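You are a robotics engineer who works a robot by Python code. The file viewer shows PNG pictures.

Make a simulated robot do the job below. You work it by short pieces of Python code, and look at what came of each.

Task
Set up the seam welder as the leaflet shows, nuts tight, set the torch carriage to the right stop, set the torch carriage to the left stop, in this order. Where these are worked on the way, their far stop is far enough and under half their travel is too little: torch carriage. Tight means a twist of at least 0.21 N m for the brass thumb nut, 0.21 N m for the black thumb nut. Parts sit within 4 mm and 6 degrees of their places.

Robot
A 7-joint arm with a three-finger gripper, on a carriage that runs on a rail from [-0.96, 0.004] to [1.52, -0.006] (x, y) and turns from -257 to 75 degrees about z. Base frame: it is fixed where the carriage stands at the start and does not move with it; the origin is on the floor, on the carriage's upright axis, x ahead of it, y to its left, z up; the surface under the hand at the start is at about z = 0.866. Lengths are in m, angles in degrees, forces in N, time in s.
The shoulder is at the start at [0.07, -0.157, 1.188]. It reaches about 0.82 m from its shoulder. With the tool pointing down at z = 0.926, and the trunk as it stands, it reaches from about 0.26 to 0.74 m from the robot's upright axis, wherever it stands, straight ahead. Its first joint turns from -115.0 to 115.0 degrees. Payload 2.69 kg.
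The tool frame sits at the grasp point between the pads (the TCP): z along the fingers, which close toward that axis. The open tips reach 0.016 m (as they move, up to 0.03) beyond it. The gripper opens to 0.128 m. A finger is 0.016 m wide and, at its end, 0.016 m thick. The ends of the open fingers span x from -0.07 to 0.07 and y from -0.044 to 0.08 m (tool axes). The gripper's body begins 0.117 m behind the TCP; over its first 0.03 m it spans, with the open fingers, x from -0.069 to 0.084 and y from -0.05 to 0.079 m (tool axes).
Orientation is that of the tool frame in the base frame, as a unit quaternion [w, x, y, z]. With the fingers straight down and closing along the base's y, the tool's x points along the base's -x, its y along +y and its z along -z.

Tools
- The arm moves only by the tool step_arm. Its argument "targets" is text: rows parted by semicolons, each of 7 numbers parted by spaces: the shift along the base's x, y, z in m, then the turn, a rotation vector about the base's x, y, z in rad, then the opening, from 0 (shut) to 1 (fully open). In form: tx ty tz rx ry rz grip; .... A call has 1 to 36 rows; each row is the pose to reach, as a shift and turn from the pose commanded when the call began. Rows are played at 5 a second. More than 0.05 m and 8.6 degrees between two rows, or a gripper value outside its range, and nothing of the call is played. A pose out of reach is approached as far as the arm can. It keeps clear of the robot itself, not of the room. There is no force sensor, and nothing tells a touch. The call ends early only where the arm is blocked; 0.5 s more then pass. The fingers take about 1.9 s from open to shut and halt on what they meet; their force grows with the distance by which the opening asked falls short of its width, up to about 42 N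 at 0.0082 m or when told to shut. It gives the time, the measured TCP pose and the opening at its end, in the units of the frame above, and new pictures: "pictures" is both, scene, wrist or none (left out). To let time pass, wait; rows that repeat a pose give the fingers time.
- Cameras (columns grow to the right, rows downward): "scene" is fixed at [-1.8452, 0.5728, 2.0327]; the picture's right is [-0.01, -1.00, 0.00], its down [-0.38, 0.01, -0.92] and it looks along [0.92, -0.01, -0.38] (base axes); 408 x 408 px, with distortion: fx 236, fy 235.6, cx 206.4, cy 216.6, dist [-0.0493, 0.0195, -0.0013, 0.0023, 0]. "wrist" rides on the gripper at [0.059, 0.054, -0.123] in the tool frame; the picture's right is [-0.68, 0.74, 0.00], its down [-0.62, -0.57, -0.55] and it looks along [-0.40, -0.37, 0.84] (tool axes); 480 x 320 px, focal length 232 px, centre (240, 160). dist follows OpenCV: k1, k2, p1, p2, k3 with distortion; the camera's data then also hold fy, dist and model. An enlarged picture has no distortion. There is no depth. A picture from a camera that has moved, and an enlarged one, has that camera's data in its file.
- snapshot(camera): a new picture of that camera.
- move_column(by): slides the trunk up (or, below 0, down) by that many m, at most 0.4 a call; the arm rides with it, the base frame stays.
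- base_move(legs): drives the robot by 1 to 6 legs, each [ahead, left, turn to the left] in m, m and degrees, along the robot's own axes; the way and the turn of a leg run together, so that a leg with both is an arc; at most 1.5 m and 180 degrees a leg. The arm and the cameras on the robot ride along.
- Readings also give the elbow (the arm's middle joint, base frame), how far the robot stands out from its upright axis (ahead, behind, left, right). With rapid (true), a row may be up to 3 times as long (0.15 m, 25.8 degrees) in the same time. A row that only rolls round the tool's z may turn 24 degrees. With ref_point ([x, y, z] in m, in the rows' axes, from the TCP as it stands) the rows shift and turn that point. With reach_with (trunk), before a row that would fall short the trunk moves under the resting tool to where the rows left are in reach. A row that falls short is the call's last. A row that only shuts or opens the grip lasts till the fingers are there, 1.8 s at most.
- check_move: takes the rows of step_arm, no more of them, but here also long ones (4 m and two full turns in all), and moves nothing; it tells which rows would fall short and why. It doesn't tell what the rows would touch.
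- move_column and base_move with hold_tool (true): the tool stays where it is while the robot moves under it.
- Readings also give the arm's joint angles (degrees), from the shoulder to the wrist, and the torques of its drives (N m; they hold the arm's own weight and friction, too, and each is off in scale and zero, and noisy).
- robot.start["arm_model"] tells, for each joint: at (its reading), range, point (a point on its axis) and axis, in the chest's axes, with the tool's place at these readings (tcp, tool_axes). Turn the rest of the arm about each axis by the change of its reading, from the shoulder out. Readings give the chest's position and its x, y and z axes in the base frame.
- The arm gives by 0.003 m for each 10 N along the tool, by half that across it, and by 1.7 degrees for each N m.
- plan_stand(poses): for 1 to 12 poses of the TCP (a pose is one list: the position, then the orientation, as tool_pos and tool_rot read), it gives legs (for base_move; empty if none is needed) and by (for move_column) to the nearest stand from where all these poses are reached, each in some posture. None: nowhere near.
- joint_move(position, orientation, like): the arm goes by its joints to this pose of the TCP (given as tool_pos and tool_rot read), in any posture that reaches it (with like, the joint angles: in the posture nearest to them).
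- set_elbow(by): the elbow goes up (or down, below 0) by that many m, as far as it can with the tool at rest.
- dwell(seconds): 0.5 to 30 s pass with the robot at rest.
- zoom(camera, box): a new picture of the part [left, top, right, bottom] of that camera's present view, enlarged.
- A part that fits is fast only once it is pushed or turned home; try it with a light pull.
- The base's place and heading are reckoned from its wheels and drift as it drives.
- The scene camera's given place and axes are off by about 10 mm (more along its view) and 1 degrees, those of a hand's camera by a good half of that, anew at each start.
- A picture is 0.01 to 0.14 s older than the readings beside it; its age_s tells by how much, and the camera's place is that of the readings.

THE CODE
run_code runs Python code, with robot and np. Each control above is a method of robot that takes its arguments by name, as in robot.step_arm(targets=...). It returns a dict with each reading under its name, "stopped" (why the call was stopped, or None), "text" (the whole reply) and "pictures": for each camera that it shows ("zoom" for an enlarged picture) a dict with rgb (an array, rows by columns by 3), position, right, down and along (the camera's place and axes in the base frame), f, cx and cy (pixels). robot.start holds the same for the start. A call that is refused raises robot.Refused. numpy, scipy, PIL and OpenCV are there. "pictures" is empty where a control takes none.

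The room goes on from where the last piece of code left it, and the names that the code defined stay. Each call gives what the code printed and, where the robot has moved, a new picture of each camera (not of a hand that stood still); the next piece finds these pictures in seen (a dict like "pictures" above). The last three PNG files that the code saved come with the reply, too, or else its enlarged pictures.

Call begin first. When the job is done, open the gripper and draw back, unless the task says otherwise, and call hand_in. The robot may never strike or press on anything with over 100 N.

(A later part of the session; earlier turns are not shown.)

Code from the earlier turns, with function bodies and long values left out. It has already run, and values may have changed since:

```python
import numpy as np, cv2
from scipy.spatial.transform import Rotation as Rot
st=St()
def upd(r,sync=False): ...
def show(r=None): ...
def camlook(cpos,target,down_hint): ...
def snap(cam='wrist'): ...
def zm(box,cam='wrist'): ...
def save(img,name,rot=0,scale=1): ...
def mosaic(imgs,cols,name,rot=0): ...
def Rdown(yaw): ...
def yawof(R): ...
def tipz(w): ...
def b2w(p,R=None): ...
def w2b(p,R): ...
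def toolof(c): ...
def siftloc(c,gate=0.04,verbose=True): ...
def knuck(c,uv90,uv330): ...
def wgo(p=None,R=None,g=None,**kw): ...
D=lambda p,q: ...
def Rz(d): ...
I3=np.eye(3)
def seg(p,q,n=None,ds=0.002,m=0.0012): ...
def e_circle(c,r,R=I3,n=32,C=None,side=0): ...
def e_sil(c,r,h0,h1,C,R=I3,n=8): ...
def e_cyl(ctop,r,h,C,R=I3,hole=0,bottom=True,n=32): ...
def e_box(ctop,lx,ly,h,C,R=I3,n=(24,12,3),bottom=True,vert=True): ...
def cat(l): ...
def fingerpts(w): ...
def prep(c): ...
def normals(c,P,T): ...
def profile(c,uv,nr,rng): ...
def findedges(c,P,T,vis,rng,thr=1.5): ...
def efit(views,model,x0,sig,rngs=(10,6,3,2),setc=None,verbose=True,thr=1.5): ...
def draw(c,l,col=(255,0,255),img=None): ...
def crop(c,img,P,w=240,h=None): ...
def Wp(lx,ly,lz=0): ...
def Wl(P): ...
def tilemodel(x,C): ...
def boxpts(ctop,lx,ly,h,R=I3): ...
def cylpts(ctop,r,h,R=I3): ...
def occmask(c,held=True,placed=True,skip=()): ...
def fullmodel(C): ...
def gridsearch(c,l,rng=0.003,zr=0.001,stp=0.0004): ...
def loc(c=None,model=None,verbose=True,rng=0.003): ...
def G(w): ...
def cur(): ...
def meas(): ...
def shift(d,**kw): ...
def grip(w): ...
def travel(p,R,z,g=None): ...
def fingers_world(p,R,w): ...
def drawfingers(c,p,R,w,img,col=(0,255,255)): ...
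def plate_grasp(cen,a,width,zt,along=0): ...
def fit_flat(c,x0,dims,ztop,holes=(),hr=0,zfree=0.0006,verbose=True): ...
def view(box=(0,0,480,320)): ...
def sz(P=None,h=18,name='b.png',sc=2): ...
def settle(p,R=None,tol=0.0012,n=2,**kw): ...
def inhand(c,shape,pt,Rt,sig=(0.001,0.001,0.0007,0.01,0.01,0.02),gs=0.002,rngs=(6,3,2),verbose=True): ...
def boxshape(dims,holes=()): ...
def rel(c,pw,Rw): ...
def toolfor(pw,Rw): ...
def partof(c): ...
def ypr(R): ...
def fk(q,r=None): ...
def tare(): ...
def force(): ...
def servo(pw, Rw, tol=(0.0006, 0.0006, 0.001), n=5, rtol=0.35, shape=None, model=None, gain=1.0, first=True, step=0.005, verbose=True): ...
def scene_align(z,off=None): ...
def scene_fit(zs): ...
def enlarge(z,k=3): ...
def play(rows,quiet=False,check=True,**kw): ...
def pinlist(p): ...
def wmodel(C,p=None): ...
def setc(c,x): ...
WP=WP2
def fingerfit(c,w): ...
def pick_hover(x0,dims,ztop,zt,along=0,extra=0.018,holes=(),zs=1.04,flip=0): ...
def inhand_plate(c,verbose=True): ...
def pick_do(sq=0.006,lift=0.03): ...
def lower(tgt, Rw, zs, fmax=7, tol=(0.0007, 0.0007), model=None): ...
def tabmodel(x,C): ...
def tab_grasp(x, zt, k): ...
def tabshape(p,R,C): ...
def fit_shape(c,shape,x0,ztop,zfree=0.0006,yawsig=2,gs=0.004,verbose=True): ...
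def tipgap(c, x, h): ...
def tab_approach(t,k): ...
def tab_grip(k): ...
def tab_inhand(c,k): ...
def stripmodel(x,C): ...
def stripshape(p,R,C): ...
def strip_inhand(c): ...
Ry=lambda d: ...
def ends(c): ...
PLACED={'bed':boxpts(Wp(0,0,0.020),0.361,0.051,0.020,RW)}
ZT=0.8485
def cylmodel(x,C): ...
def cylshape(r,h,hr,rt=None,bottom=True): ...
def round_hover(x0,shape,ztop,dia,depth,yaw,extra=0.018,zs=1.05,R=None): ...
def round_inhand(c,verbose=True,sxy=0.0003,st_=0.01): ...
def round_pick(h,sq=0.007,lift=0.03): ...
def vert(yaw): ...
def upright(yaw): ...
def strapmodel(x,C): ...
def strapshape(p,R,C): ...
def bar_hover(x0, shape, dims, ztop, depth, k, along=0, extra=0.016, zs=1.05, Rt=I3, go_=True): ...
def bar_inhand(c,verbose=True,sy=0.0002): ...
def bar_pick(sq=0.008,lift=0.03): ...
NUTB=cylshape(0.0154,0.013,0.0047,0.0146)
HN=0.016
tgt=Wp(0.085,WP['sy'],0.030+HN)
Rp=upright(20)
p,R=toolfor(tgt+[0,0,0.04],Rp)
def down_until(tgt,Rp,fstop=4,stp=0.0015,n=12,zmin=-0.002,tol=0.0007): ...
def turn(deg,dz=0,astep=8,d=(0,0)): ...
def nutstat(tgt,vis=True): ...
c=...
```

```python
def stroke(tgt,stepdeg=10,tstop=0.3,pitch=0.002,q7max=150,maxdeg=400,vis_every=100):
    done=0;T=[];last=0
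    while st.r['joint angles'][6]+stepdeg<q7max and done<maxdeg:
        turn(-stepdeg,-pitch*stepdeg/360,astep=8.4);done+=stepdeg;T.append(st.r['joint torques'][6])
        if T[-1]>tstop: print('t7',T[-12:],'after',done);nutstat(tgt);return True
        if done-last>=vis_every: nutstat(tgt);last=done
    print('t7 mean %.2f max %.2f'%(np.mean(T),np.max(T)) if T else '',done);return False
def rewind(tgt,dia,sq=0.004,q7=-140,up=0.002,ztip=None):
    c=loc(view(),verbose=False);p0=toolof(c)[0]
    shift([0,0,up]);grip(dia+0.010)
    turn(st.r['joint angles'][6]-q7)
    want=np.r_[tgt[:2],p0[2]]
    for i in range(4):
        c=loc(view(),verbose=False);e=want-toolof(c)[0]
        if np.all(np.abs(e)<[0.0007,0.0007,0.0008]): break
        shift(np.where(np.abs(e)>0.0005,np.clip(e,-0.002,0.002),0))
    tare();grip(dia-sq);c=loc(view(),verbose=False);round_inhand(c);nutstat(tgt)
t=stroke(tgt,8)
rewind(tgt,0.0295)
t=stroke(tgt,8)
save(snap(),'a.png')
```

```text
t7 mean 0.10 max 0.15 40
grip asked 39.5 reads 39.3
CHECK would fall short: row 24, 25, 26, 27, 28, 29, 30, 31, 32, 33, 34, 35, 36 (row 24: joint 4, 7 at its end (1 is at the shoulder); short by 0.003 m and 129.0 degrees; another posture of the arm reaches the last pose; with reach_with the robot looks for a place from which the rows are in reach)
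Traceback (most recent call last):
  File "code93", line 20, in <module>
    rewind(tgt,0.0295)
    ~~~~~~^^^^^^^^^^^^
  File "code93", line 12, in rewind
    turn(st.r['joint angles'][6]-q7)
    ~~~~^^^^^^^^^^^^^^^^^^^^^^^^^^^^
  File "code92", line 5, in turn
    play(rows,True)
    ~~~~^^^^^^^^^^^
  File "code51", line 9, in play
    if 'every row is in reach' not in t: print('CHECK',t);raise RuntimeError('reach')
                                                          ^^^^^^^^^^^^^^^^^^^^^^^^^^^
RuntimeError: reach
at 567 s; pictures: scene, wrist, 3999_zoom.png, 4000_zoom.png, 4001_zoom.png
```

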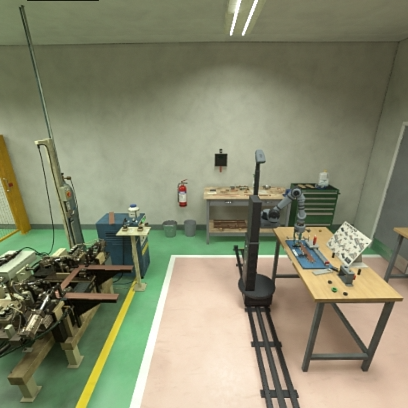

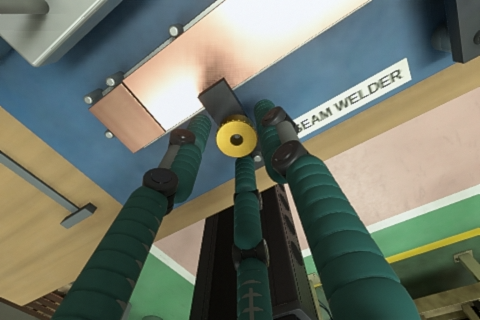

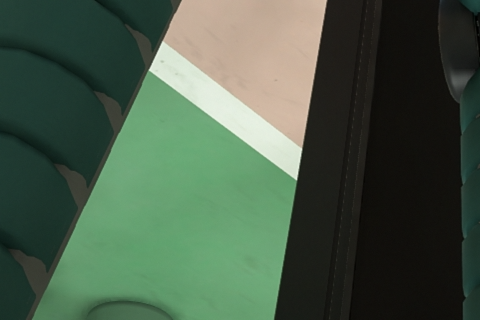

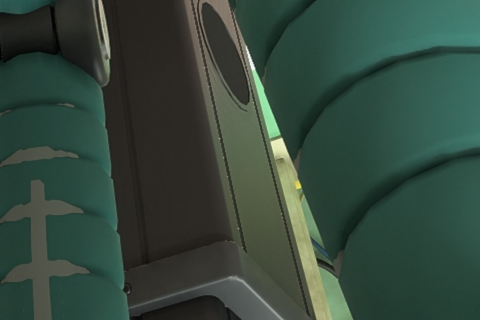

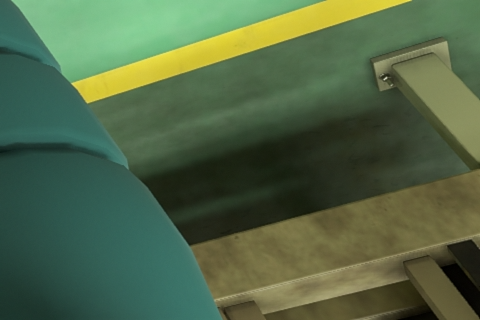

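```python
def turn(deg,dz=0,astep=8,d=(0,0)):
    p,R=cur();n=max(1,int(np.ceil(abs(deg)/astep)))
    rows=[(*w2b(p+np.array([d[0],d[1],dz])*i/n,Rz(deg*i/n)@R),st.g) for i in range(1,n+1)]
    for i in range(0,n,19): play(rows[i:i+19],True)
def regrip(tgt,dia,z0,sq=0.004,q7=-140):
    turn(st.r['joint angles'][6]-q7)
    want=np.r_[tgt[:2],z0]
    for i in range(5):
        c=loc(view(),verbose=False);e=want-toolof(c)[0]
        if np.all(np.abs(e)<[0.0007,0.0007,0.0008]): break
        shift(np.where(np.abs(e)>0.0005,np.clip(e,-0.002,0.002),0))
    tare();grip(dia-sq);c=loc(view(),verbose=False);round_inhand(c);nutstat(tgt)
def rewind(tgt,dia,sq=0.004,q7=-140,up=0.0,dzw=0):
    c=loc(view(),verbose=False);p0=toolof(c)[0]
    if up: shift([0,0,up])
    grip(dia+0.010);regrip(tgt,dia,p0[2]+dzw,sq,q7)
regrip(tgt,0.0295,tgt[2]+0.0046+0.0196)
t=stroke(tgt,8)
save(snap(),'a.png')
```

```text
grip asked 25.5 reads 29.0
inhand (32, 21) 0.80 pt [-0.11  0.1  19.43] d [-0.11  0.1  -0.33] drot [0.04 0.01 0.  ] tilt [0.01 0.09]
yaw 29 q7 -139 n 137 sdz 0.2 off [-0.   0.2  4.1] bias [-0.7 -1.   2.3] rot [0.2 0.4 0. ] F [ 0. -0. -1.] t7 0.12 w 0.029
yaw -75 q7 -38 n 214 sdz 0.1 off [0.1 0.  3.6] bias [-0.8 -0.9  2.3] rot [ 0.3 -0.5 -0.1] F [ 4. -0.  1.] t7 0.08 w 0.029
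yaw -179 q7 65 n 143 sdz 0.2 off [-0.2 -0.1  3.2] bias [-1.  -1.   2.6] rot [-0.5 -0.5  0.1] F [ 4. -0.  1.] t7 0.09 w 0.029
t7 mean 0.13 max 0.24 288
at 599 s; pictures: scene, wrist, a.png
```

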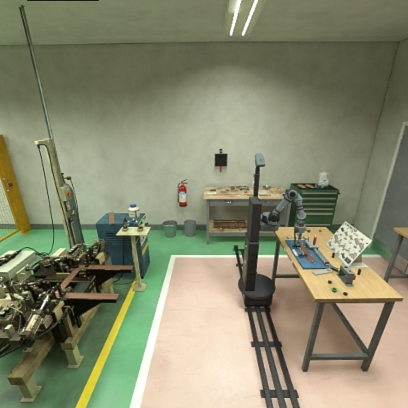

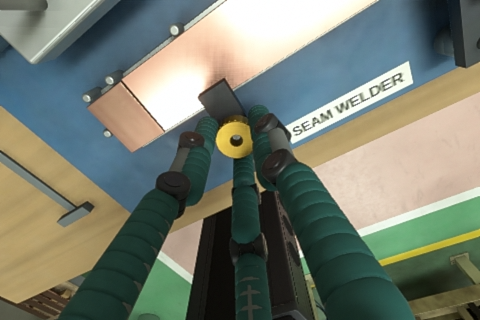

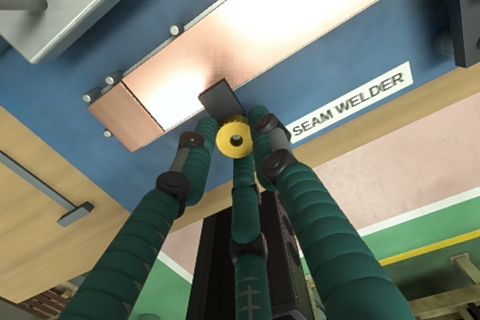

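```python
for k in range(2):
    rewind(tgt,0.0295)
    t=stroke(tgt,8)
    if t: break
show();save(zm([180,85,300,165]),'a.png')
```

```text
grip asked 39.5 reads 39.2
grip asked 25.5 reads 29.7
inhand (28, 21) 0.55 pt [-0.17  0.1  18.57] d [-0.17  0.1  -0.87] drot [-0.02  0.04 -0.  ] tilt [-0.02  0.07]
yaw 25 q7 -138 n 120 sdz 0.3 off [-0.1  0.2  4. ] bias [-1.4 -1.   3.9] rot [ 0.2  0.4 -0.2] F [-1.  0.  0.] t7 0.03 w 0.0297
yaw -78 q7 -35 n 193 sdz 0.1 off [0.1 0.  3.6] bias [-1.3 -0.9  4.1] rot [ 0.4 -0.5  0. ] F [-1.  0. -0.] t7 0.03 w 0.0291
yaw 178 q7 70 n 137 sdz 0.2 off [-0.2 -0.2  3.5] bias [-1.3 -1.1  4.6] rot [-0.6 -0.3 -0. ] F [ 0. -2. -4.] t7 0.01 w 0.0291
t7 mean 0.12 max 0.21 288
grip asked 39.5 reads 39.2
grip asked 25.5 reads 29.2
inhand (34, 26) 0.35 pt [-0.12  0.1  18.22] d [-0.12  0.1  -0.34] drot [-0.04 -0.01  0.  ] tilt [-0.02  0.03]
yaw 27 q7 -140 n 123 sdz 0.2 off [-0.   0.1  3.4] bias [-1.3 -1.1  4.6] rot [0.2 0.3 0. ] F [-0.  0. -0.] t7 0.09 w 0.0292
yaw -77 q7 -35 n 198 sdz 0.1 off [0.2 0.  3. ] bias [-1.1 -0.9  4.7] rot [ 0.2 -0.2  0. ] F [ 3. -3. -4.] t7 0.11 w 0.0292
yaw 178 q7 68 n 134 sdz 0.2 off [-0.2 -0.1  2.7] bias [-1.4 -1.   5.1] rot [-0.3 -0.5 -0.1] F [  1.   1. -11.] t7 0.03 w 0.0292
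t7 mean 0.14 max 0.21 288
t 668.1 pos [0.2143, -0.3068, 0.9309] err [-0.0013 -0.0022  0.0051] [-0.5  0.2  0. ] w 0.0292 q [88.9, -71.6, 21.6, 138.8, -5.3, 22.4, 148.4] stop None
at 668 s; pictures: scene, wrist, a.png
```

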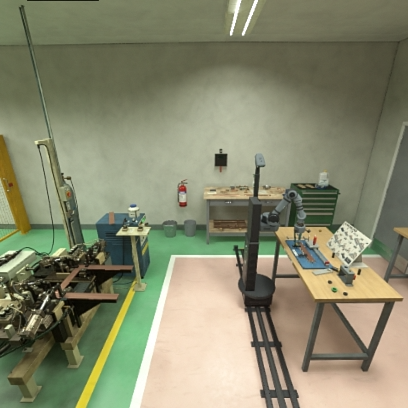

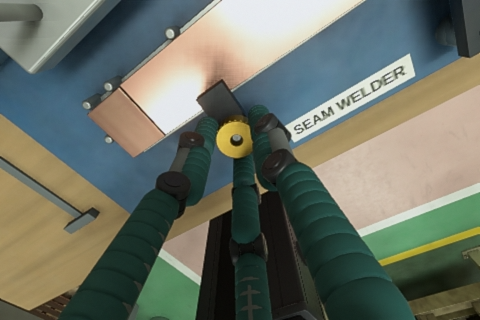

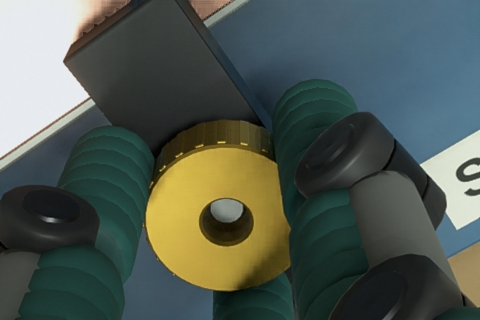

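```python
def stroke(tgt,stepdeg=8,tstop=0.3,pitch=0.00125,q7max=150,maxdeg=400,vis_every=140):
    done=0;T=[];last=0;acc=0
    while st.r['joint angles'][6]+stepdeg<q7max and done<maxdeg:
        acc+=pitch*stepdeg/360;dz=0
        if acc>=0.0003: dz=-0.0003;acc-=0.0003
        turn(-stepdeg,dz,astep=8.4);done+=stepdeg;T.append(st.r['joint torques'][6])
        if T[-1]>tstop: print('t7',T[-12:],'after',done);nutstat(tgt);return True
        if done-last>=vis_every: nutstat(tgt);last=done
    print('t7 mean %.2f max %.2f'%(np.mean(T),np.max(T)) if T else '',done);return False
for k in range(3):
    rewind(tgt,0.0295,dzw=0.0003)
    t=stroke(tgt,8)
    if t: break
show();save(zm([180,85,300,165]),'a.png')
```

```text
grip asked 39.5 reads 39.2
grip asked 25.5 reads 29.9
inhand (37, 26) 0.62 pt [-0.01  0.05 18.18] d [-0.01  0.05 -0.05] drot [ 0.   -0.02  0.  ] tilt [0.   0.03]
yaw 27 q7 -139 n 122 sdz 0.2 off [-0.  -0.   2.4] bias [-1.3 -0.3  6.8] rot [ 0.2  0.4 -0.1] F [-1.  2. -1.] t7 0.09 w 0.0299
yaw -117 q7 4 n 183 sdz 0.2 off [ 0.1 -0.1  1.9] bias [-1.2 -0.4  6.6] rot [ 0.3 -0.5 -0.2] F [ 1.  3. -5.] t7 0.08 w 0.0295
yaw 99 q7 147 n 141 sdz 0.1 off [-0.2 -0.   1.6] bias [-1.5 -0.3  6.9] rot [-0.2  0.1  0.3] F [ 1.  1. -2.] t7 0.13 w 0.0294
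t7 mean 0.14 max 0.19 288
grip asked 39.5 reads 39.3
grip asked 25.5 reads 28.7
inhand (33, 29) 0.47 pt [-0.08  0.09 18.5 ] d [-0.08  0.09  0.32] drot [-0.04  0.    0.  ] tilt [ 0.   -0.01]
yaw 26 q7 -139 n 120 sdz 0.2 off [-0.1  0.1  1.7] bias [-1.5 -1.   7.3] rot [ 0.4  0.2 -0. ] F [-1.  1.  0.] t7 0.06 w 0.0287
t7 [0.21, 0.22, 0.27, 0.26, 0.31] after 40
yaw -14 q7 -99 n 125 sdz 0.3 off [0.1 0.1 1.2] bias [-1.3 -0.9  6.8] rot [0.3 0.  0.1] F [-0. -0.  0.] t7 0.25 w 0.0287
t 723.9 pos [0.2136, -0.3068, 0.93] err [-0.0021 -0.0022  0.0068] [ 0.3 -0.   0.2] w 0.0287 q [90.2, -73.1, 21.3, 137.3, -6.0, 24.7, -99.4] stop None
at 724 s; pictures: scene, wrist, a.png
```

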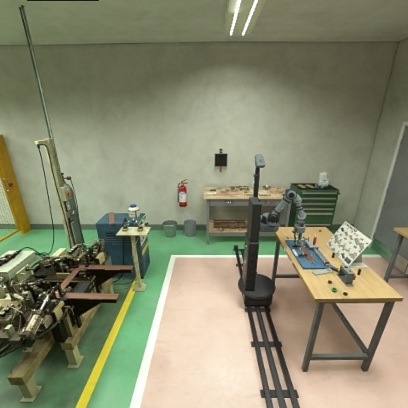

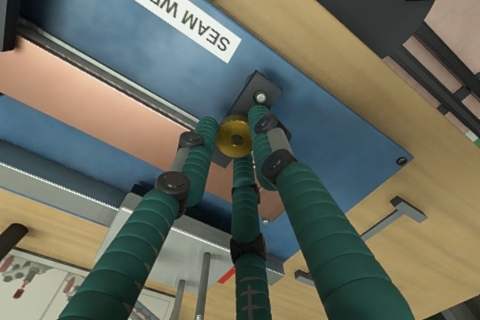

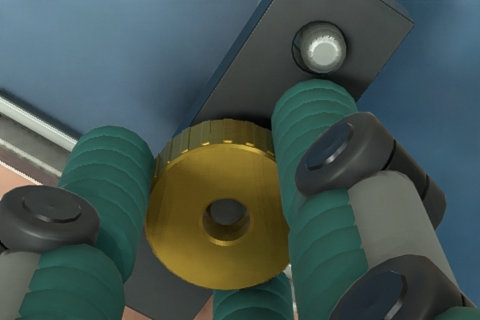

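```python
def tighten(tgt,tgoal=0.58,stepdeg=5,n=16):
    T=[]
    for i in range(n):
        if st.r['joint angles'][6]>160: print('limit');break
        turn(-stepdeg);t=[st.r['joint torques'][6]]+[robot.dwell(seconds=0.5)['joint torques'][6] for _ in range(2)];T.append(round(float(np.mean(t)),2))
        if T[-1]>tgoal: break
    print(T);return nutstat(tgt)
c0=loc(view(),verbose=False)
c,off=tighten(tgt)
mosaic([c0['rgb'][380:680,790:1090],c['rgb'][380:680,790:1090]],2,'a.png')
```

```text
[0.25, 0.27, 0.26, 0.24, 0.27, 0.29, 0.27, 0.32, 0.33, 0.32, 0.34, 0.3, 0.31, 0.36, 0.37, 0.39]
yaw -94 q7 -18 n 245 sdz 0.1 off [0.3 0.  1.2] bias [-1.1 -1.   6.8] rot [ 0.5 -0.2  0.2] F [ 1.  0. -2.] t7 0.25 w 0.0292
at 750 s; pictures: scene, wrist, a.png
```

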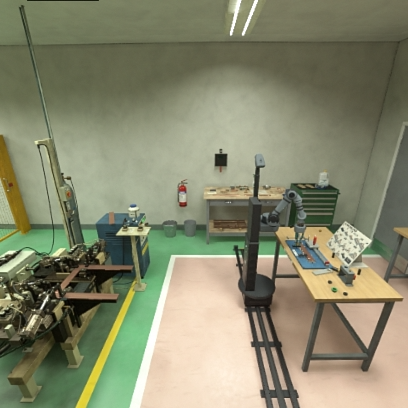

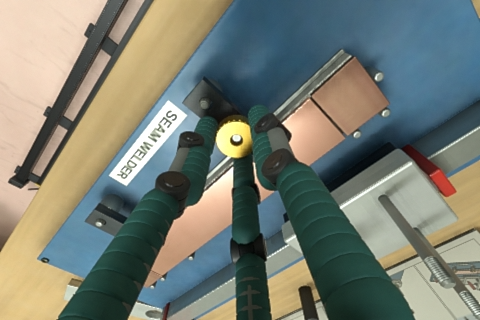

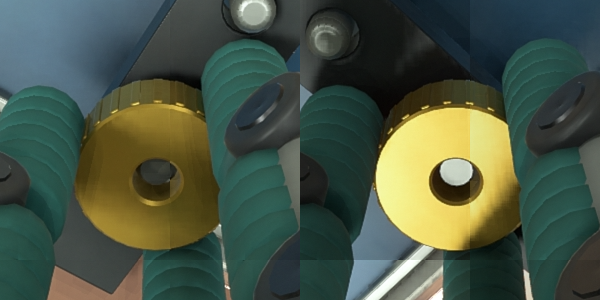

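```python
def t7avg(n=4): return float(np.mean([robot.dwell(seconds=0.5)['joint torques'][6] for _ in range(n)]))
def tighten(tgt,tgoal=0.5,stepdeg=8,n=20):
    T=[]
    for i in range(n):
        if st.r['joint angles'][6]>155: print('limit');break
        turn(-stepdeg);T.append(round((3*t7avg(3)+st.r['joint torques'][6])/4,2))
        if len(T)>1 and (T[-1]+T[-2])/2>tgoal or T[-1]>tgoal+0.12: break
    print(T);return nutstat(tgt)
c,off=tighten(tgt,0.5)
mosaic([c0['rgb'][380:680,790:1090],c['rgb'][380:680,790:1090]],2,'a.png')
```

```text
[0.33, 0.36, 0.35, 0.42, 0.45, 0.41, 0.17, 0.1, 0.27, 0.36, 0.41, 0.29, 0.21, 0.27, 0.23, 0.34, 0.08, 0.27, 0.42, 0.51]
yaw 106 q7 140 n 133 sdz 0.1 off [-0.   0.1  2. ] bias [-1.2 -0.9  7.6] rot [-0.3  0.2  0.5] F [3. 0. 3.] t7 0.39 w 0.0298
at 791 s; pictures: scene, wrist, a.png
```

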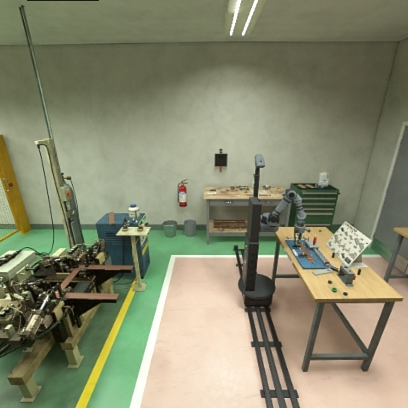

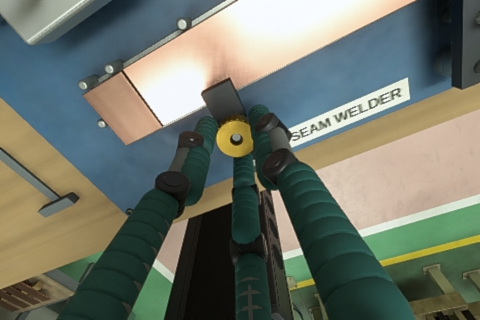

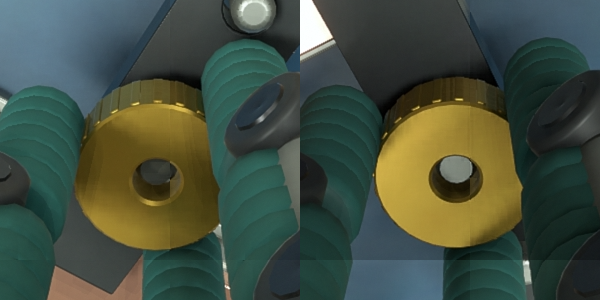

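```python
grip(0.0395);turn(st.r['joint angles'][6]+50);turn(-10);z7=t7avg(10);print('free t7',z7)
regrip(tgt,0.0295,tgt[2]+0.001+0.0192,sq=0.008,q7=st.r['joint angles'][6])
c0=loc(view(),verbose=False)
c,off=tighten(tgt,z7+0.45,stepdeg=6,n=14)
mosaic([c0['rgb'][380:680,790:1090],c['rgb'][380:680,790:1090]],2,'a.png')
```

```text
grip asked 39.5 reads 38.6
free t7 0.086
grip asked 21.5 reads 29.9
inhand (32, 28) 0.45 pt [-0.09  0.09 19.18] d [-0.09  0.09  0.68] drot [-0.09  0.01 -0.  ] tilt [-0.01 -0.1 ]
yaw -74 q7 -38 n 212 sdz 0.1 off [ 0.2 -0.   1. ] bias [-1.2 -1.   7.2] rot [ 0.5 -0.1  0.1] F [1. 0. 0.] t7 0.15 w 0.0295
[0.28, 0.41, 0.56, 0.88]
yaw -96 q7 -16 n 245 sdz 0.1 off [ 0.1 -0.1  0.8] bias [-1.1 -0.9  7.1] rot [ 0.2 -0.1  1.5] F [-1. -4. -2.] t7 0.75 w 0.0293
at 817 s; pictures: scene, wrist, a.png
```

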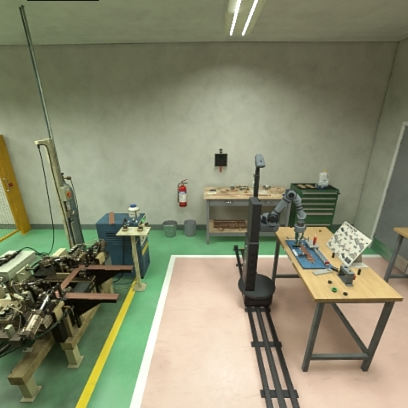

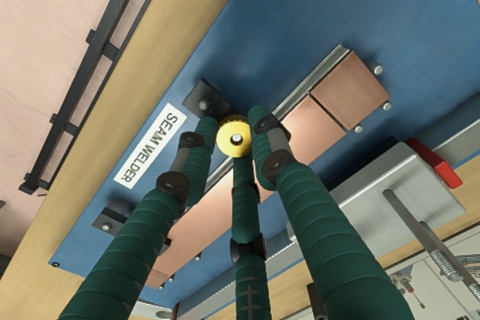

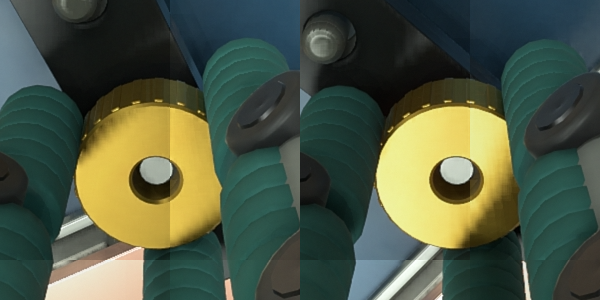

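```python
grip(0.0395);st.held=None
shift([0,0,0.05],step=0.01)
PLACED['nutL']=cylpts(tgt+[0,0,0.001],0.0155,0.017)
st.p=st.p+[0,0,0.005]  # the tracked command had drifted from the robot's own
n2=np.array([0.6203,-0.7246]);rad=n2-[0.4456,-0.002];rad/=np.linalg.norm(rad)
Rlean=Rot.from_rotvec(np.cross([0,0,-1],[rad[0],rad[1],0])*np.radians(5)).as_matrix()
R=Rlean@Rdown(-60);print(R[:,2])
travel(np.array([0.45,-0.40,1.04]),Rdown(-60),1.04)
wgo([0.58,-0.62,0.98],R)
round_hover(n2,NUTB,0.8655,0.0305,0.0095,-60,zs=0.98,R=R)
```

```text
grip asked 39.5 reads 39.1
[ 0.0205 -0.0847 -0.9962]
t 821.6 pos [0.4465, -0.402, 1.0379] err [-0.0035 -0.002  -0.0021] [ 0.5 -0.4  0.2] w 0.0391 q [55.1, -82.1, 9.3, 119.7, -15.4, 60.1, -19.4] stop None
t 823.5 pos [0.5813, -0.6199, 0.9798] err [ 0.0013  0.0001 -0.0002] [ 0.9 -0.2 -0. ] w 0.0391 q [29.0, -56.0, 44.7, 73.3, -19.4, 67.9, -21.0] stop None
t 825.3 pos [0.6204, -0.7207, 0.9418] err [0.0007 0.0014 0.0022] [ 0.3 -0.  -0.1] w 0.0601 q [4.8, -25.4, 67.1, 35.5, -25.6, 86.3, -34.3] stop None
fit (73, 61) 0.38 [ 621.8 -725.5  865.5] -0.0 sd [0.12 0.28 0.54]
settle meas [ 622.4 -723.3  902.4] err [ 1.2 -0.3  0.8] cmd-p [ 2.2  0.6 -1.3] q [5.5, -26.4, 71.6, 35.3, -23.4, 80.7, -31.8] tq [-0.16, 1.0, -17.61, -6.07, -0.12, -0.12, 0.1]
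fit (71, 55) 0.53 [ 622.2 -726.2  865.5] 0.0 sd [0.12 0.35 0.53]
at 829 s; pictures: scene, wrist, a.png
```

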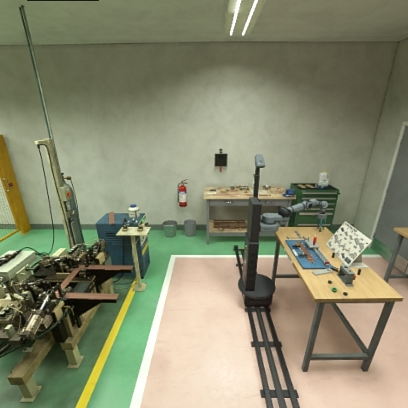

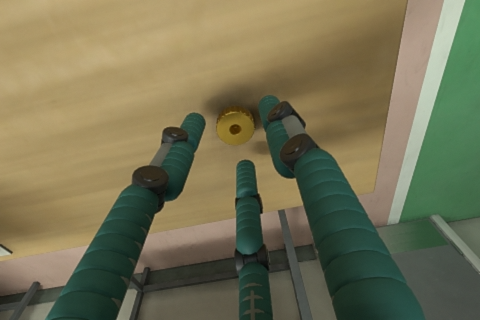

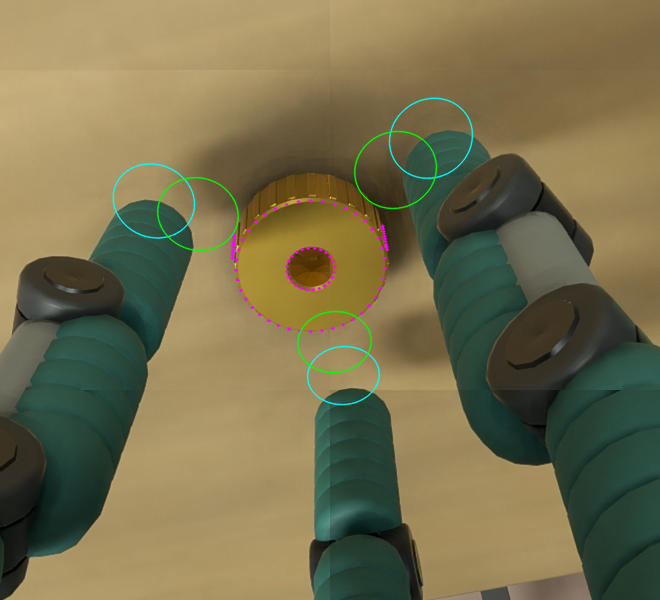

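```python
round_pick(0.017,sq=0.006,lift=0.02)
R=Rdown(-60);ztcp=0.8655+st.pt[2]
wgo([0.59,-0.63,ztcp+0.025],R,step=0.02);
settle(np.array([0.59,-0.63,ztcp+0.004]),R,step=0.008);tare()
for i in range(6):
    shift([0,0,-0.0015]);F=force();print(meas()[0][2].round(4),F.round(1))
    if F[2]>3: break
grip(0.044);st.held=None
c=view((120,0,360,240));x=fit_shape(c,NUTB,[*meas()[0],0],0.8655,0.0015,yawsig=0.01)
st.pk.update(x=x,R=R,pose=lambda x:np.r_[x[:2],x[2]-0.010+tipz(0.0305)])
save(c['img'][300:750,250:700],'b.png')
round_pick(0.017,sq=0.007)
```

```text
settle meas [ 621.5 -723.   884.3] err [-0.1  0.7 -0.7] cmd-p [ 0.7  1.3 -1.9] q [6.6, -27.6, 73.3, 36.0, -22.4, 77.8, -30.7] tq [0.07, -0.14, -17.84, -5.63, 0.0, -0.24, 0.12]
F [-0.  0.  1.]
fit (73, 52) 0.61 [ 621.9 -725.7  864.7] -0.0 sd [0.12 0.65 0.97]
d [ 0.6771 -0.6195  0.2973]
grip asked 35.5 reads 35.0
grip asked 24.5 reads 30.6
inhand (39, 29) 0.73 pt [-0.09  0.06 19.19] d [-0.09  0.06 -0.28] drot [ 0.05 -0.03 -0.  ] tilt [-4.76 -1.36]
w 0.0304
t 837.3 pos [0.5884, -0.6326, 0.9112] err [-0.0016 -0.0026  0.0015] [ 0.4 -0.2  0.1] w 0.0303 q [28.6, -54.9, 59.2, 59.7, -19.6, 72.3, -23.8] stop None
settle meas [ 589.3 -630.3  888.7] err [-0.7 -0.3  0. ] cmd-p [ 1.2  1.3 -1.5] q [29.2, -56.0, 61.7, 60.2, -18.4, 68.6, -22.1] tq [0.38, 0.09, -17.23, -5.06, 0.08, -0.11, 0.13]
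0.8884 [-0.5  0.5 -0.2]
0.8863 [0.1 0.2 0.2]
0.8861 [-0.5  0.6  3.6]
grip asked 44.0 reads 44.4
fit (72, 58) 0.36 [ 589.9 -629.6  865. ] -0.0 sd [0.13 0.32 0.7 ]
settle meas [ 590.  -631.2  884.1] err [ 0.1 -1.6 -0.1] cmd-p [ 1.5  2.4 -0.5] q [30.0, -57.1, 61.8, 59.9, -18.4, 68.5, -21.9] tq [0.29, -0.28, -16.54, -4.89, 0.09, -0.11, 0.13]
F [-0.  0.  1.]
fit (74, 57) 0.33 [ 589.7 -629.8  864.8] -0.0 sd [0.13 0.33 0.68]
d [-0.1482 -0.9546  0.3491]
grip asked 35.5 reads 35.2
grip asked 23.5 reads 29.9
inhand (38, 31) 0.46 pt [ 0.09 -0.14 18.44] d [ 0.09 -0.14 -0.37] drot [-0.01  0.05  0.  ] tilt [-0.05 -0.01]
w 0.0299
at 849 s; pictures: scene, wrist, b.png, a.png
```

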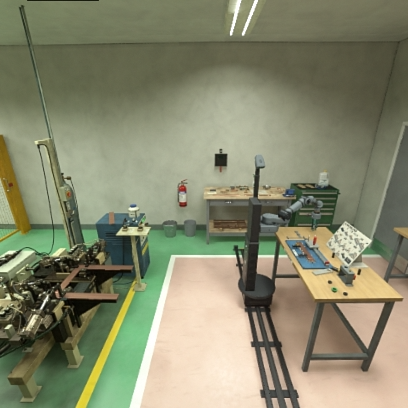

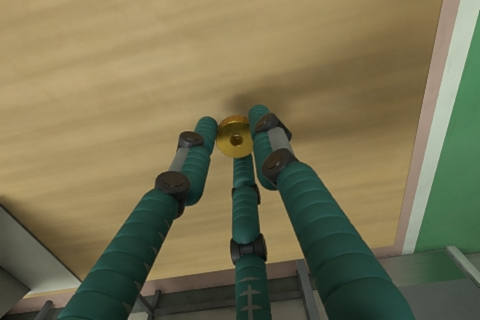

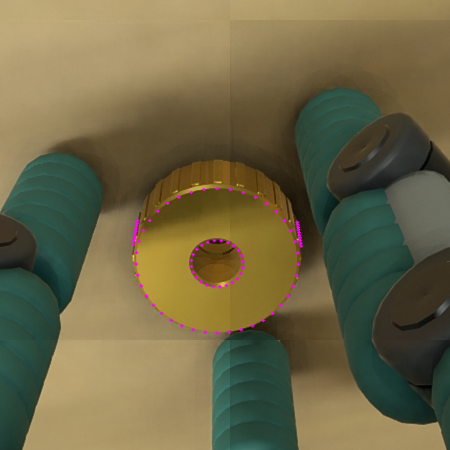

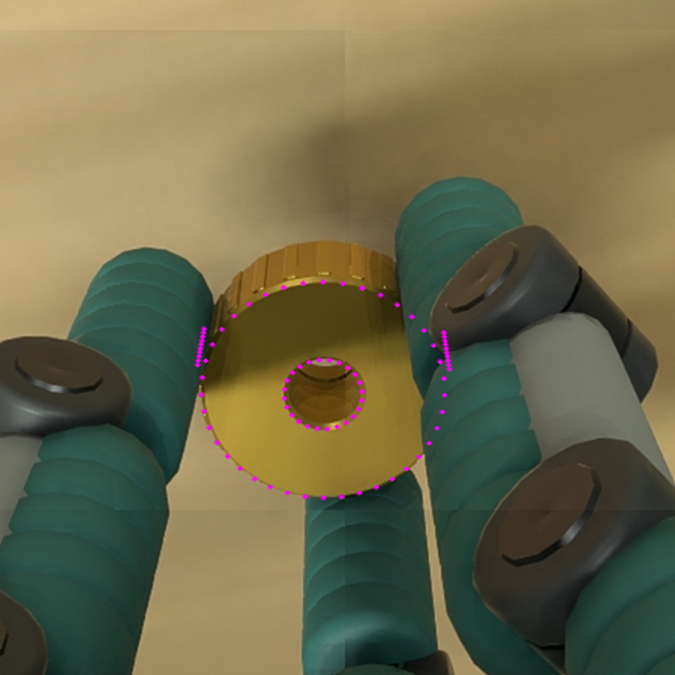

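```python
tgt=Wp(-0.085,WP['sy'],0.030+0.017);Rp=upright(-5)
p,R=toolfor(tgt+[0,0,0.04],Rp);st.bias=np.zeros(3);st.Rb=I3
travel(np.array([0.45,-0.36,1.04]),Rdown(-40),1.04)
travel(p,R,1.04);tare()
c=servo(tgt+[0,0,0.015],Rp,tol=(.0005,.0005,.001),step=0.01,n=7,rtol=0.35);round_inhand(c);tare()
c=down_until(tgt,Rp,stp=0.002);show()
save(c['rgb'][300:750,700:1250],'a.png')
off=partof(c)[0]-tgt
if 0.003<off[2]<0.007: t=stroke(tgt,8)
```

```text
t 851.6 pos [0.4492, -0.3599, 1.0389] err [-0.0008  0.0001 -0.0011] [0.6 0.  0. ] w 0.0296 q [61.4, -93.6, 4.8, 122.8, -16.3, 61.7, -34.4] stop None
t 855.2 pos [0.0409, -0.3058, 0.9731] err [-0.0036 -0.0011  0.0033] [0.4 0.3 0.1] w 0.0296 q [97.1, -53.9, 28.6, 105.0, -14.9, 54.2, -142.1] stop None
 servo 209 sd [0.2 0.1 0.2] off [-2.68  0.52  0.88] [0.32 0.29 0.04] bias [-2.6  0.4  0.9] F [ 0. -0. -1.]
 servo 198 sd [0.1 0.1 0.1] off [ 0.44 -0.54 -0.61] [0.32 0.31 0.05] bias [-2.1 -0.1  0.3] F [0. 0. 0.]
 servo 211 sd [0.1 0.1 0.1] off [-0.53 -0.47  0.43] [0.32 0.32 0.05] bias [-2.7 -0.6  0.7] F [-0. -0. -1.]
 servo 208 sd [0.1 0.1 0.1] off [ 0.47 -0.48  0.2 ] [0.32 0.32 0.05] bias [-2.2 -1.1  0.5] F [ 0. -0. -0.]
inhand (34, 33) 0.45 pt [ 0.07 -0.07 18.29] d [ 0.07 -0.07 -0.16] drot [0.   0.02 0.  ] tilt [-0.07 -0.01]
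 servo 203 sd [0.1 0.1 0.1] off [ 1.45 -0.41 14.06] [0.33 0.34 0.05] bias [-1.2 -1.1  1.2] F [-0.  0. -2.]
 servo 207 sd [0.1 0.1 0.1] off [-0.06 -0.33 12.1 ] [0.32 0.34 0.05] bias [-1.8 -1.   1.2] F [-1.  0. -1.]
 servo 203 sd [0.1 0.1 0.1] off [-0.08  0.65 10.87] [0.32 0.34 0.05] bias [-1.8 -0.   2. ] F [-0.  0. -1.]
 servo 207 sd [0.1 0.1 0.1] off [-0.3  -0.39  9.03] [0.32 0.34 0.05] bias [-2.  -1.1  2.1] F [-0.  0. -0.]
 servo 199 sd [0.1 0.1 0.1] off [-0.29 -0.33  7.11] [0.34 0.31 0.05] bias [-2.  -1.   2.2] F [ 0.  1. -1.]
 servo 192 sd [0.1 0.1 0.2] off [-0.05 -0.01  5.41] [0.31 0.31 0.08] bias [-1.7 -0.7  2.5] F [ 0. -1. -0.]
 servo 198 sd [0.1 0.1 0.1] off [-0.02 -0.03  5.39] [0.3  0.38 0.04] bias [-1.7 -0.7  4.5] F [-2.  0.  7.]
t 867.3 pos [0.0439, -0.3057, 0.9335] err [-0.0024 -0.0015  0.003 ] [0.4 0.4 0.1] w 0.0296 q [97.8, -55.0, 33.2, 107.8, -12.4, 45.4, -139.0] stop None
yaw -149 q7 2 n 168 sdz 0.2 off [0.1 0.1 4.3] bias [-1.8 -0.6  3.7] rot [-0.1 -0.2 -0. ] F [ 0. -0.  7.] t7 0.15 w 0.0291
yaw 67 q7 143 n 138 sdz 0.2 off [ 0.  -0.2  4. ] bias [-1.7 -0.7  4. ] rot [0.  0.4 0.2] F [-2.  0.  9.] t7 0.13 w 0.0291
t7 mean 0.14 max 0.19 288
at 888 s; pictures: scene, wrist, a.png
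```

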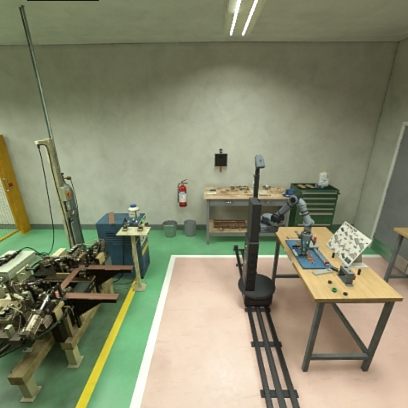

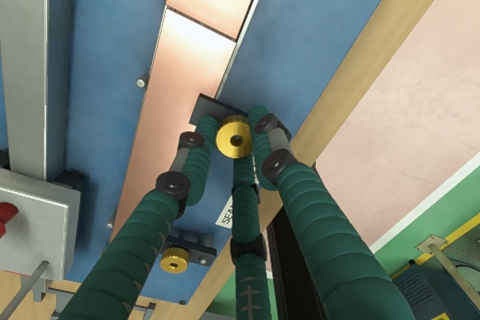

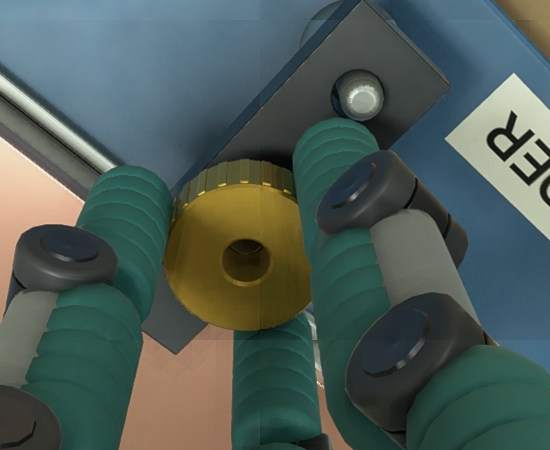

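```python
def run_nut(tgt,dia,first_up=0.002,first_dz=0.001,nmax=7,sq=0.007,q7=-140):
    for k in range(nmax):
        rewind(tgt,dia,sq=sq,up=first_up if k==0 else 0,dzw=first_dz if k==0 else 0,q7=q7)
        if stroke(tgt,8,tstop=0.32,vis_every=280): return True
    return False
if run_nut(tgt,0.0295):
    if st.r['joint angles'][6]>60: rewind(tgt,0.0295,sq=0.008,q7=-60)
    c0=loc(view(),verbose=False)
    c,off=tighten(tgt,0.54,stepdeg=6,n=30)
    mosaic([c0['rgb'][380:680,790:1090],c['rgb'][380:680,790:1090]],2,'a.png')
else: save(snap(),'a.png')
```

```text
grip asked 39.5 reads 39.2
grip asked 22.5 reads 29.3
inhand (26, 21) 0.46 pt [ 0.12 -0.09 19.35] d [ 0.12 -0.09  1.07] drot [-0.06  0.02  0.  ] tilt [-0.09 -0.06]
yaw -10 q7 -134 n 193 sdz 0.1 off [-0.2 -0.   4. ] bias [-1.  -0.7  1.7] rot [ 0.3  0.2 -0. ] F [-0. -0. -0.] t7 0.12 w 0.0293
yaw 70 q7 138 n 161 sdz 0.2 off [-0.  -0.2  3.1] bias [-1.  -0.6  1.7] rot [-0.2  0.1  0.1] F [ 2. -2. -0.] t7 0.1 w 0.0293
t7 mean 0.14 max 0.18 288
grip asked 39.5 reads 39.2
grip asked 22.5 reads 29.7
inhand (21, 17) 0.57 pt [ 0.19 -0.09 20.57] d [ 0.19 -0.09  1.22] drot [ 0.01 -0.03  0.  ] tilt [-0.06 -0.05]
yaw -11 q7 -134 n 200 sdz 0.1 off [-0.1  0.   1.6] bias [-0.8 -0.7  1.4] rot [0.3 0.2 0. ] F [ 0.  0. -0.] t7 0.09 w 0.0297
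yaw 69 q7 140 n 156 sdz 0.2 off [-0.1 -0.2  0.7] bias [-1.  -0.5  1.4] rot [-0.2  0.2  0. ] F [ 3. -2.  4.] t7 0.1 w 0.0297
t7 mean 0.13 max 0.18 288
grip asked 39.5 reads 39.6
grip asked 22.5 reads 28.7
inhand (28, 24) 0.25 pt [ 0.13 -0.2  19.29] d [ 0.13 -0.2  -1.28] drot [ 0.01 -0.01 -0.  ] tilt [-0.06 -0.03]
yaw -11 q7 -133 n 196 sdz 0.1 off [-0.1 -0.1  1.7] bias [-0.9 -0.7  1.2] rot [0.4 0.3 0. ] F [ 3. -1. -0.] t7 0.07 w 0.0287
yaw 69 q7 140 n 151 sdz 0.2 off [ 0.1 -0.2  0.9] bias [-0.9 -0.6  1.3] rot [-0.2  0.4  0. ] F [ 3. -1. -3.] t7 0.13 w 0.0287
t7 mean 0.14 max 0.19 288
grip asked 39.5 reads 39.9
grip asked 22.5 reads 29.7
inhand (31, 20) 0.34 pt [ 0.14 -0.14 19.17] d [ 0.14 -0.14 -0.12] drot [ 0.01 -0.01  0.  ] tilt [-0.05 -0.03]
yaw -11 q7 -133 n 195 sdz 0.1 off [-0.2 -0.   0.9] bias [-0.9 -0.7  2.1] rot [ 0.5  0.2 -0.2] F [0. 0. 1.] t7 0.12 w 0.0297
yaw 69 q7 141 n 152 sdz 0.2 off [-0.1 -0.2  0.1] bias [-1.  -0.6  2.2] rot [-0.   0.4 -0.1] F [ 0. -0.  7.] t7 0.18 w 0.0297
t7 mean 0.14 max 0.19 288
grip asked 39.5 reads 39.8
grip asked 22.5 reads 29.1
inhand (30, 23) 0.31 pt [ 0.16 -0.16 18.74] d [ 0.16 -0.16 -0.43] drot [ 0.03 -0.01 -0.  ] tilt [-0.04  0.01]
yaw -10 q7 -134 n 189 sdz 0.2 off [-0.1 -0.1 -0.1] bias [-0.8 -0.8  1.6] rot [ 0.4  0.2 -0. ] F [-1. -1. -2.] t7 0.05 w 0.0291
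t7 [0.12, 0.2, 0.16, 0.19, 0.18, 0.2, 0.19, 0.16, 0.25, 0.23, 0.3, 0.53] after 104
yaw -113 q7 -32 n 115 sdz 0.2 off [-0.2  0.  -0.3] bias [-1.2 -0.9  1.7] rot [ 0.3 -0.2  0.6] F [-2. -1.  0.] t7 0.47 w 0.029
[0.29, 0.22, 0.29, 0.29, 0.28, 0.3, 0.3, 0.33, 0.34, 0.32, 0.33, 0.36, 0.38, 0.34, 0.39, 0.4, 0.46, 0.41, 0.45, 0.77]
yaw 127 q7 85 n 98 sdz 0.1 off [ 0.1 -0.1 -0.3] bias [-1.1 -0.7  1.7] rot [-0.1 -0.   0.9] F [-2. -1.  1.] t7 0.65 w 0.029
at 1089 s; pictures: scene, wrist, a.png
```

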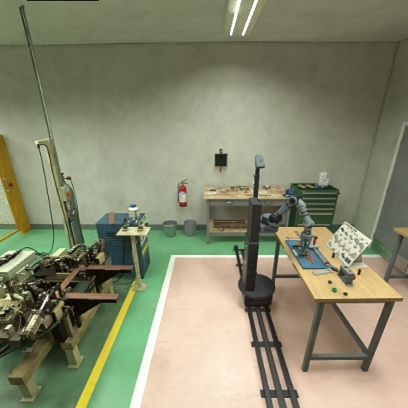

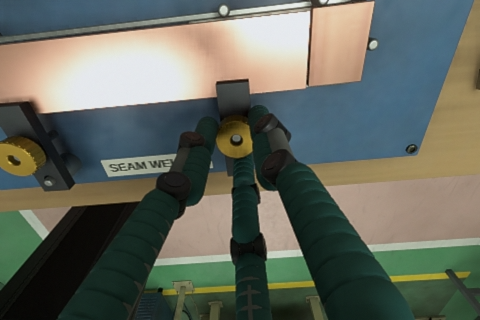

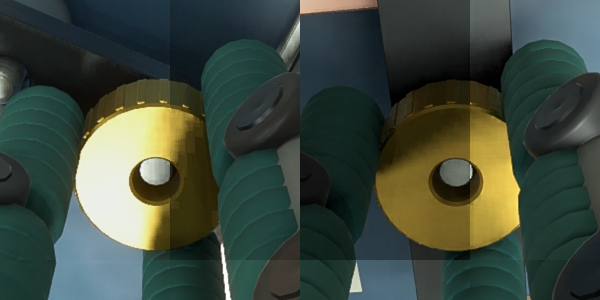

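```python
c=loc(view(),verbose=False);z0=toolof(c)[0][2]
grip(0.0395);shift([0,0,0.002])
regrip(tgt,0.0295,z0+0.0015,sq=0.008,q7=st.r['joint angles'][6]-(360-127-20-120)-120+0)
print('finger az',[(yawof(cur()[1])+a)%360 for a in (90,210,330)])
c0=loc(view(),verbose=False)
c,off=tighten(tgt,0.56,stepdeg=5,n=12)
print('finger az',[(yawof(cur()[1])+a)%360 for a in (90,210,330)])
mosaic([c0['rgb'][380:680,790:1090],c['rgb'][380:680,790:1090]],2,'a.png')
```

```text
grip asked 39.5 reads 39.4
grip asked 21.5 reads 28.8
inhand (34, 29) 0.45 pt [ 0.01  0.06 19.84] d [0.01 0.06 1.1 ] drot [-0.02 -0.02  0.  ] tilt [-0.01 -0.01]
yaw -21 q7 -124 n 216 sdz 0.1 off [ 0.   0.  -0.1] bias [-0.9 -0.8  1. ] rot [ 0.3  0.2 -0.1] F [-0. -0. -1.] t7 0.05 w 0.0288
finger az [np.float64(69.39999701615967), np.float64(189.39999701615966), np.float64(309.39999701615966)]
[0.46, 0.49, 0.49, 0.45, 0.81]
yaw -44 q7 -100 n 201 sdz 0.1 off [-0.   0.1 -0. ] bias [-1.  -0.7  1. ] rot [0.3 0.1 1.2] F [-1. -1. -1.] t7 0.73 w 0.0293
finger az [np.float64(44.399997016159666), np.float64(164.39999701615966), np.float64(284.39999701615966)]
at 1112 s; pictures: scene, wrist, a.png
```

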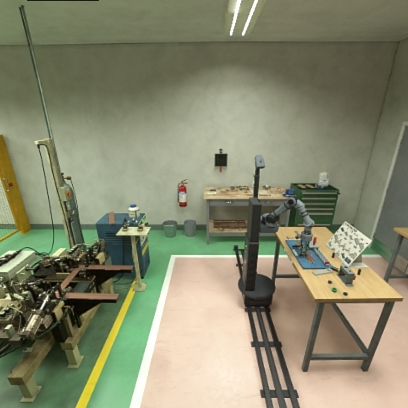

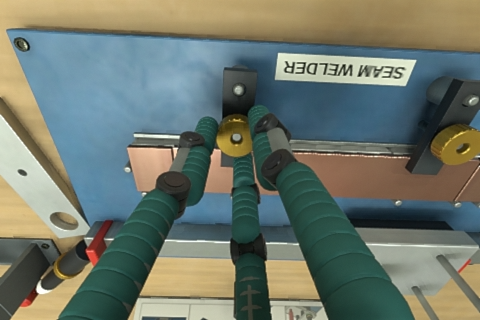

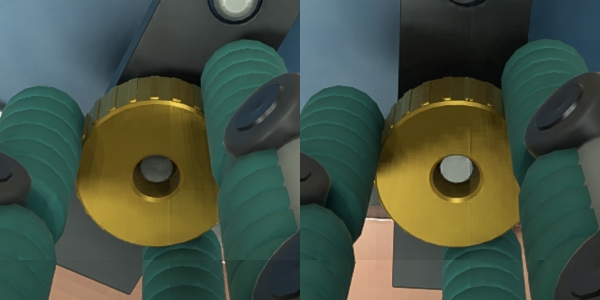

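```python
grip(0.0395);st.held=None
shift([0,0,0.05],step=0.01)
PLACED['nutR']=cylpts(tgt,0.0155,0.017)
travel(np.array([0.15,-0.42,1.10]),Rdown(-47.5),1.08,1.0)
r=robot.base_move(legs=[[0,-0.545,0]],hold_tool=True);upd(r,True);print(r['text'])
wgo([0.15,-0.40,1.10],Rdown(-47.5))
E=[]
for d in ([0,0,0],[0.03,0,0],[-0.06,0.01,0.0],[0,-0.02,0.02]):
    shift(d);c=view();p,R=siftloc(c);pm,Rm=b2w(*c['meas']);E.append(np.r_[p-pm,Rot.from_matrix(R@Rm.T).as_rotvec()])
print(np.mean(E,0)*([1000]*3+[57.3]*3))
save(c['rgb'][:800],'a.png',0,0.7)
```

```text
grip asked 39.5 reads 39.4
t 1116.4 pos [0.1505, -0.419, 1.0994] err [ 0.0005  0.001  -0.0006] [ 0.6 -0.   0.2] w 0.128 q [73.6, -49.1, 16.4, 91.7, -25.4, 86.0, -91.9] stop None
time: 1128.0
tool_pos: [0.1358, -0.4227, 1.099]
tool_rot: [-0.002, 0.404, 0.915, 0.004]
gripper_width: 0.128
joint angles: [21.6, -76.1, 22.6, 82.0, -26.3, 90.3, -14.8]
joint torques: [-0.17, 0.7, -11.53, -5.73, -0.05, 0.07, 0.14]
elbow: [-0.0523, -0.2913, 1.4033]
trunk travel left (down, up): [-0.769, 0.221]
robot x, y, heading: [-0.1122, -0.0008, -90.1]
stands out: [0.51, 0.219, 1.843, 1.057]
chest position: [-0.1117, 0.0013, 1.1531]
chest axes: [[-0.0028, -1.0, 0.0], [1.0, -0.0028, -0.0003], [0.0003, 0.0, 1.0]]
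t 1128.7 pos [0.1471, -0.3986, 1.1031] err [-0.0029  0.0014  0.0031] [-0.2  0.2 -0. ] w 0.128 q [20.6, -79.6, 21.0, 84.1, -26.5, 89.3, -9.8] stop None
inl 464 / 509 vis-meas [0.   0.06 0.27] [ 0.01  0.02 -0.09] vis-cmd [-1.6   1.76  0.87] [ 0.06  0.12 -0.13]
inl 441 / 488 vis-meas [-0.86 -0.42 -0.23] [-0.    0.03 -0.1 ] vis-cmd [-0.76  0.48 -0.23] [ 0.04  0.14 -0.14]
inl 446 / 484 vis-meas [ 0.27  0.46 -0.47] [ 0.02  0.03 -0.11] vis-cmd [-0.83 -0.94  1.33] [ 0.07  0.14 -0.15]
inl 451 / 492 vis-meas [0.29 0.99 1.17] [-0.01  0.02 -0.09] vis-cmd [-2.41 -0.91  0.37] [ 0.03  0.13 -0.13]
[-0.0756  0.2731  0.1849  0.004   0.0258 -0.0995]
at 1134 s; pictures: scene, wrist, a.png
```

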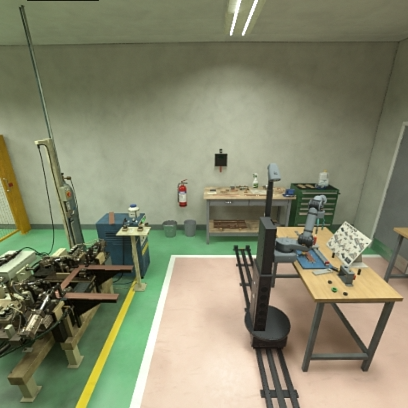

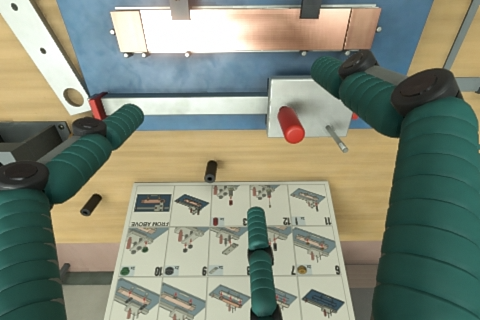

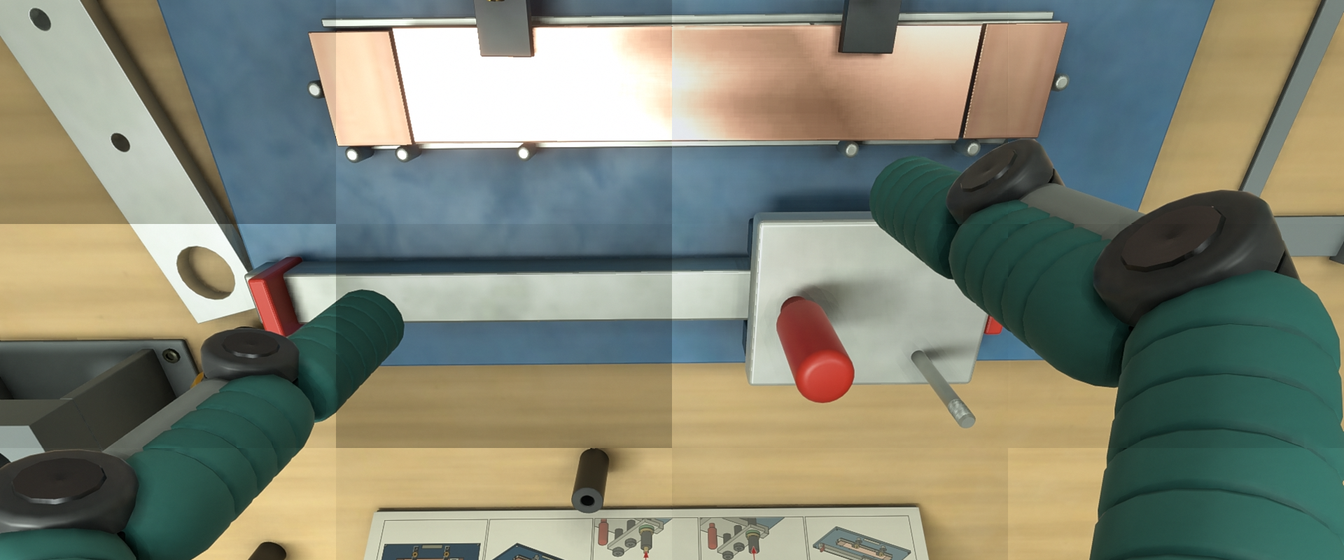

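```python
st.Rw=Rz(-0.1);pc=np.array([0.15,-0.40,1.1]);st.tw=pc-st.Rw@pc+np.array([-0.0001,0.0003,0.0])
r=robot.move_column(by=0.056,hold_tool=True);upd(r,True);print(r['chest position'])
RV=[]
wgo([-0.10,-0.42,1.10])
for cp,T,hint in [((-0.13,-0.42,1.22),(-0.24,-0.55,ZT+0.03),(-0.8,-1,0)),((-0.30,-0.36,1.22),(-0.32,-0.48,ZT+0.03),(0.1,-1,0)),((-0.16,-0.62,1.22),(-0.26,-0.56,ZT+0.03),(-1,0.35,0))]:
    p,R=camlook(np.array(cp),T,hint);print(p,yawof(R));wgo(p,R);RV.append(view())
save(RV[0]['rgb'][:,300:1600],'a.png');save(RV[1]['rgb'][:1100,200:1500],'b.png');save(RV[2]['rgb'][:1100,300:1600],'c.png')
```

```text
[-0.1124, 0.0004, 1.2076]
t 1137.8 pos [-0.1006, -0.4206, 1.0956] err [-0.0007  0.0001 -0.0044] [-0.  -0.1  0. ] w 0.128 q [53.9, -81.4, 11.5, 113.5, -17.4, 64.4, -32.6] stop None
[-0.1729 -0.4682  1.0877] -86.36367091157992
t 1139.5 pos [-0.1737, -0.4675, 1.0887] err [-0.0011  0.0016  0.001 ] [ 0.1 -0.3  0.2] w 0.128 q [55.4, -63.3, 21.2, 101.6, -15.3, 74.0, -19.6] stop None
[-0.3098 -0.4076  1.081 ] -43.13814751072699
t 1141.6 pos [-0.3106, -0.4072, 1.084] err [-0.0009  0.0015  0.003 ] [ 0.2 -0.2  0.2] w 0.128 q [62.2, -57.6, 20.6, 105.7, -30.8, 79.4, -71.1] stop None
[-0.199  -0.5945  1.0804] -158.11165094602575
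t 1145.6 pos [-0.1996, -0.595, 1.081] err [-0.001   0.0004  0.0006] [0.1 0.2 0.1] w 0.128 q [47.9, -42.2, 37.1, 77.3, -5.9, 79.1, 32.2] stop None
at 1146 s; pictures: scene, wrist, a.png, b.png, c.png
```

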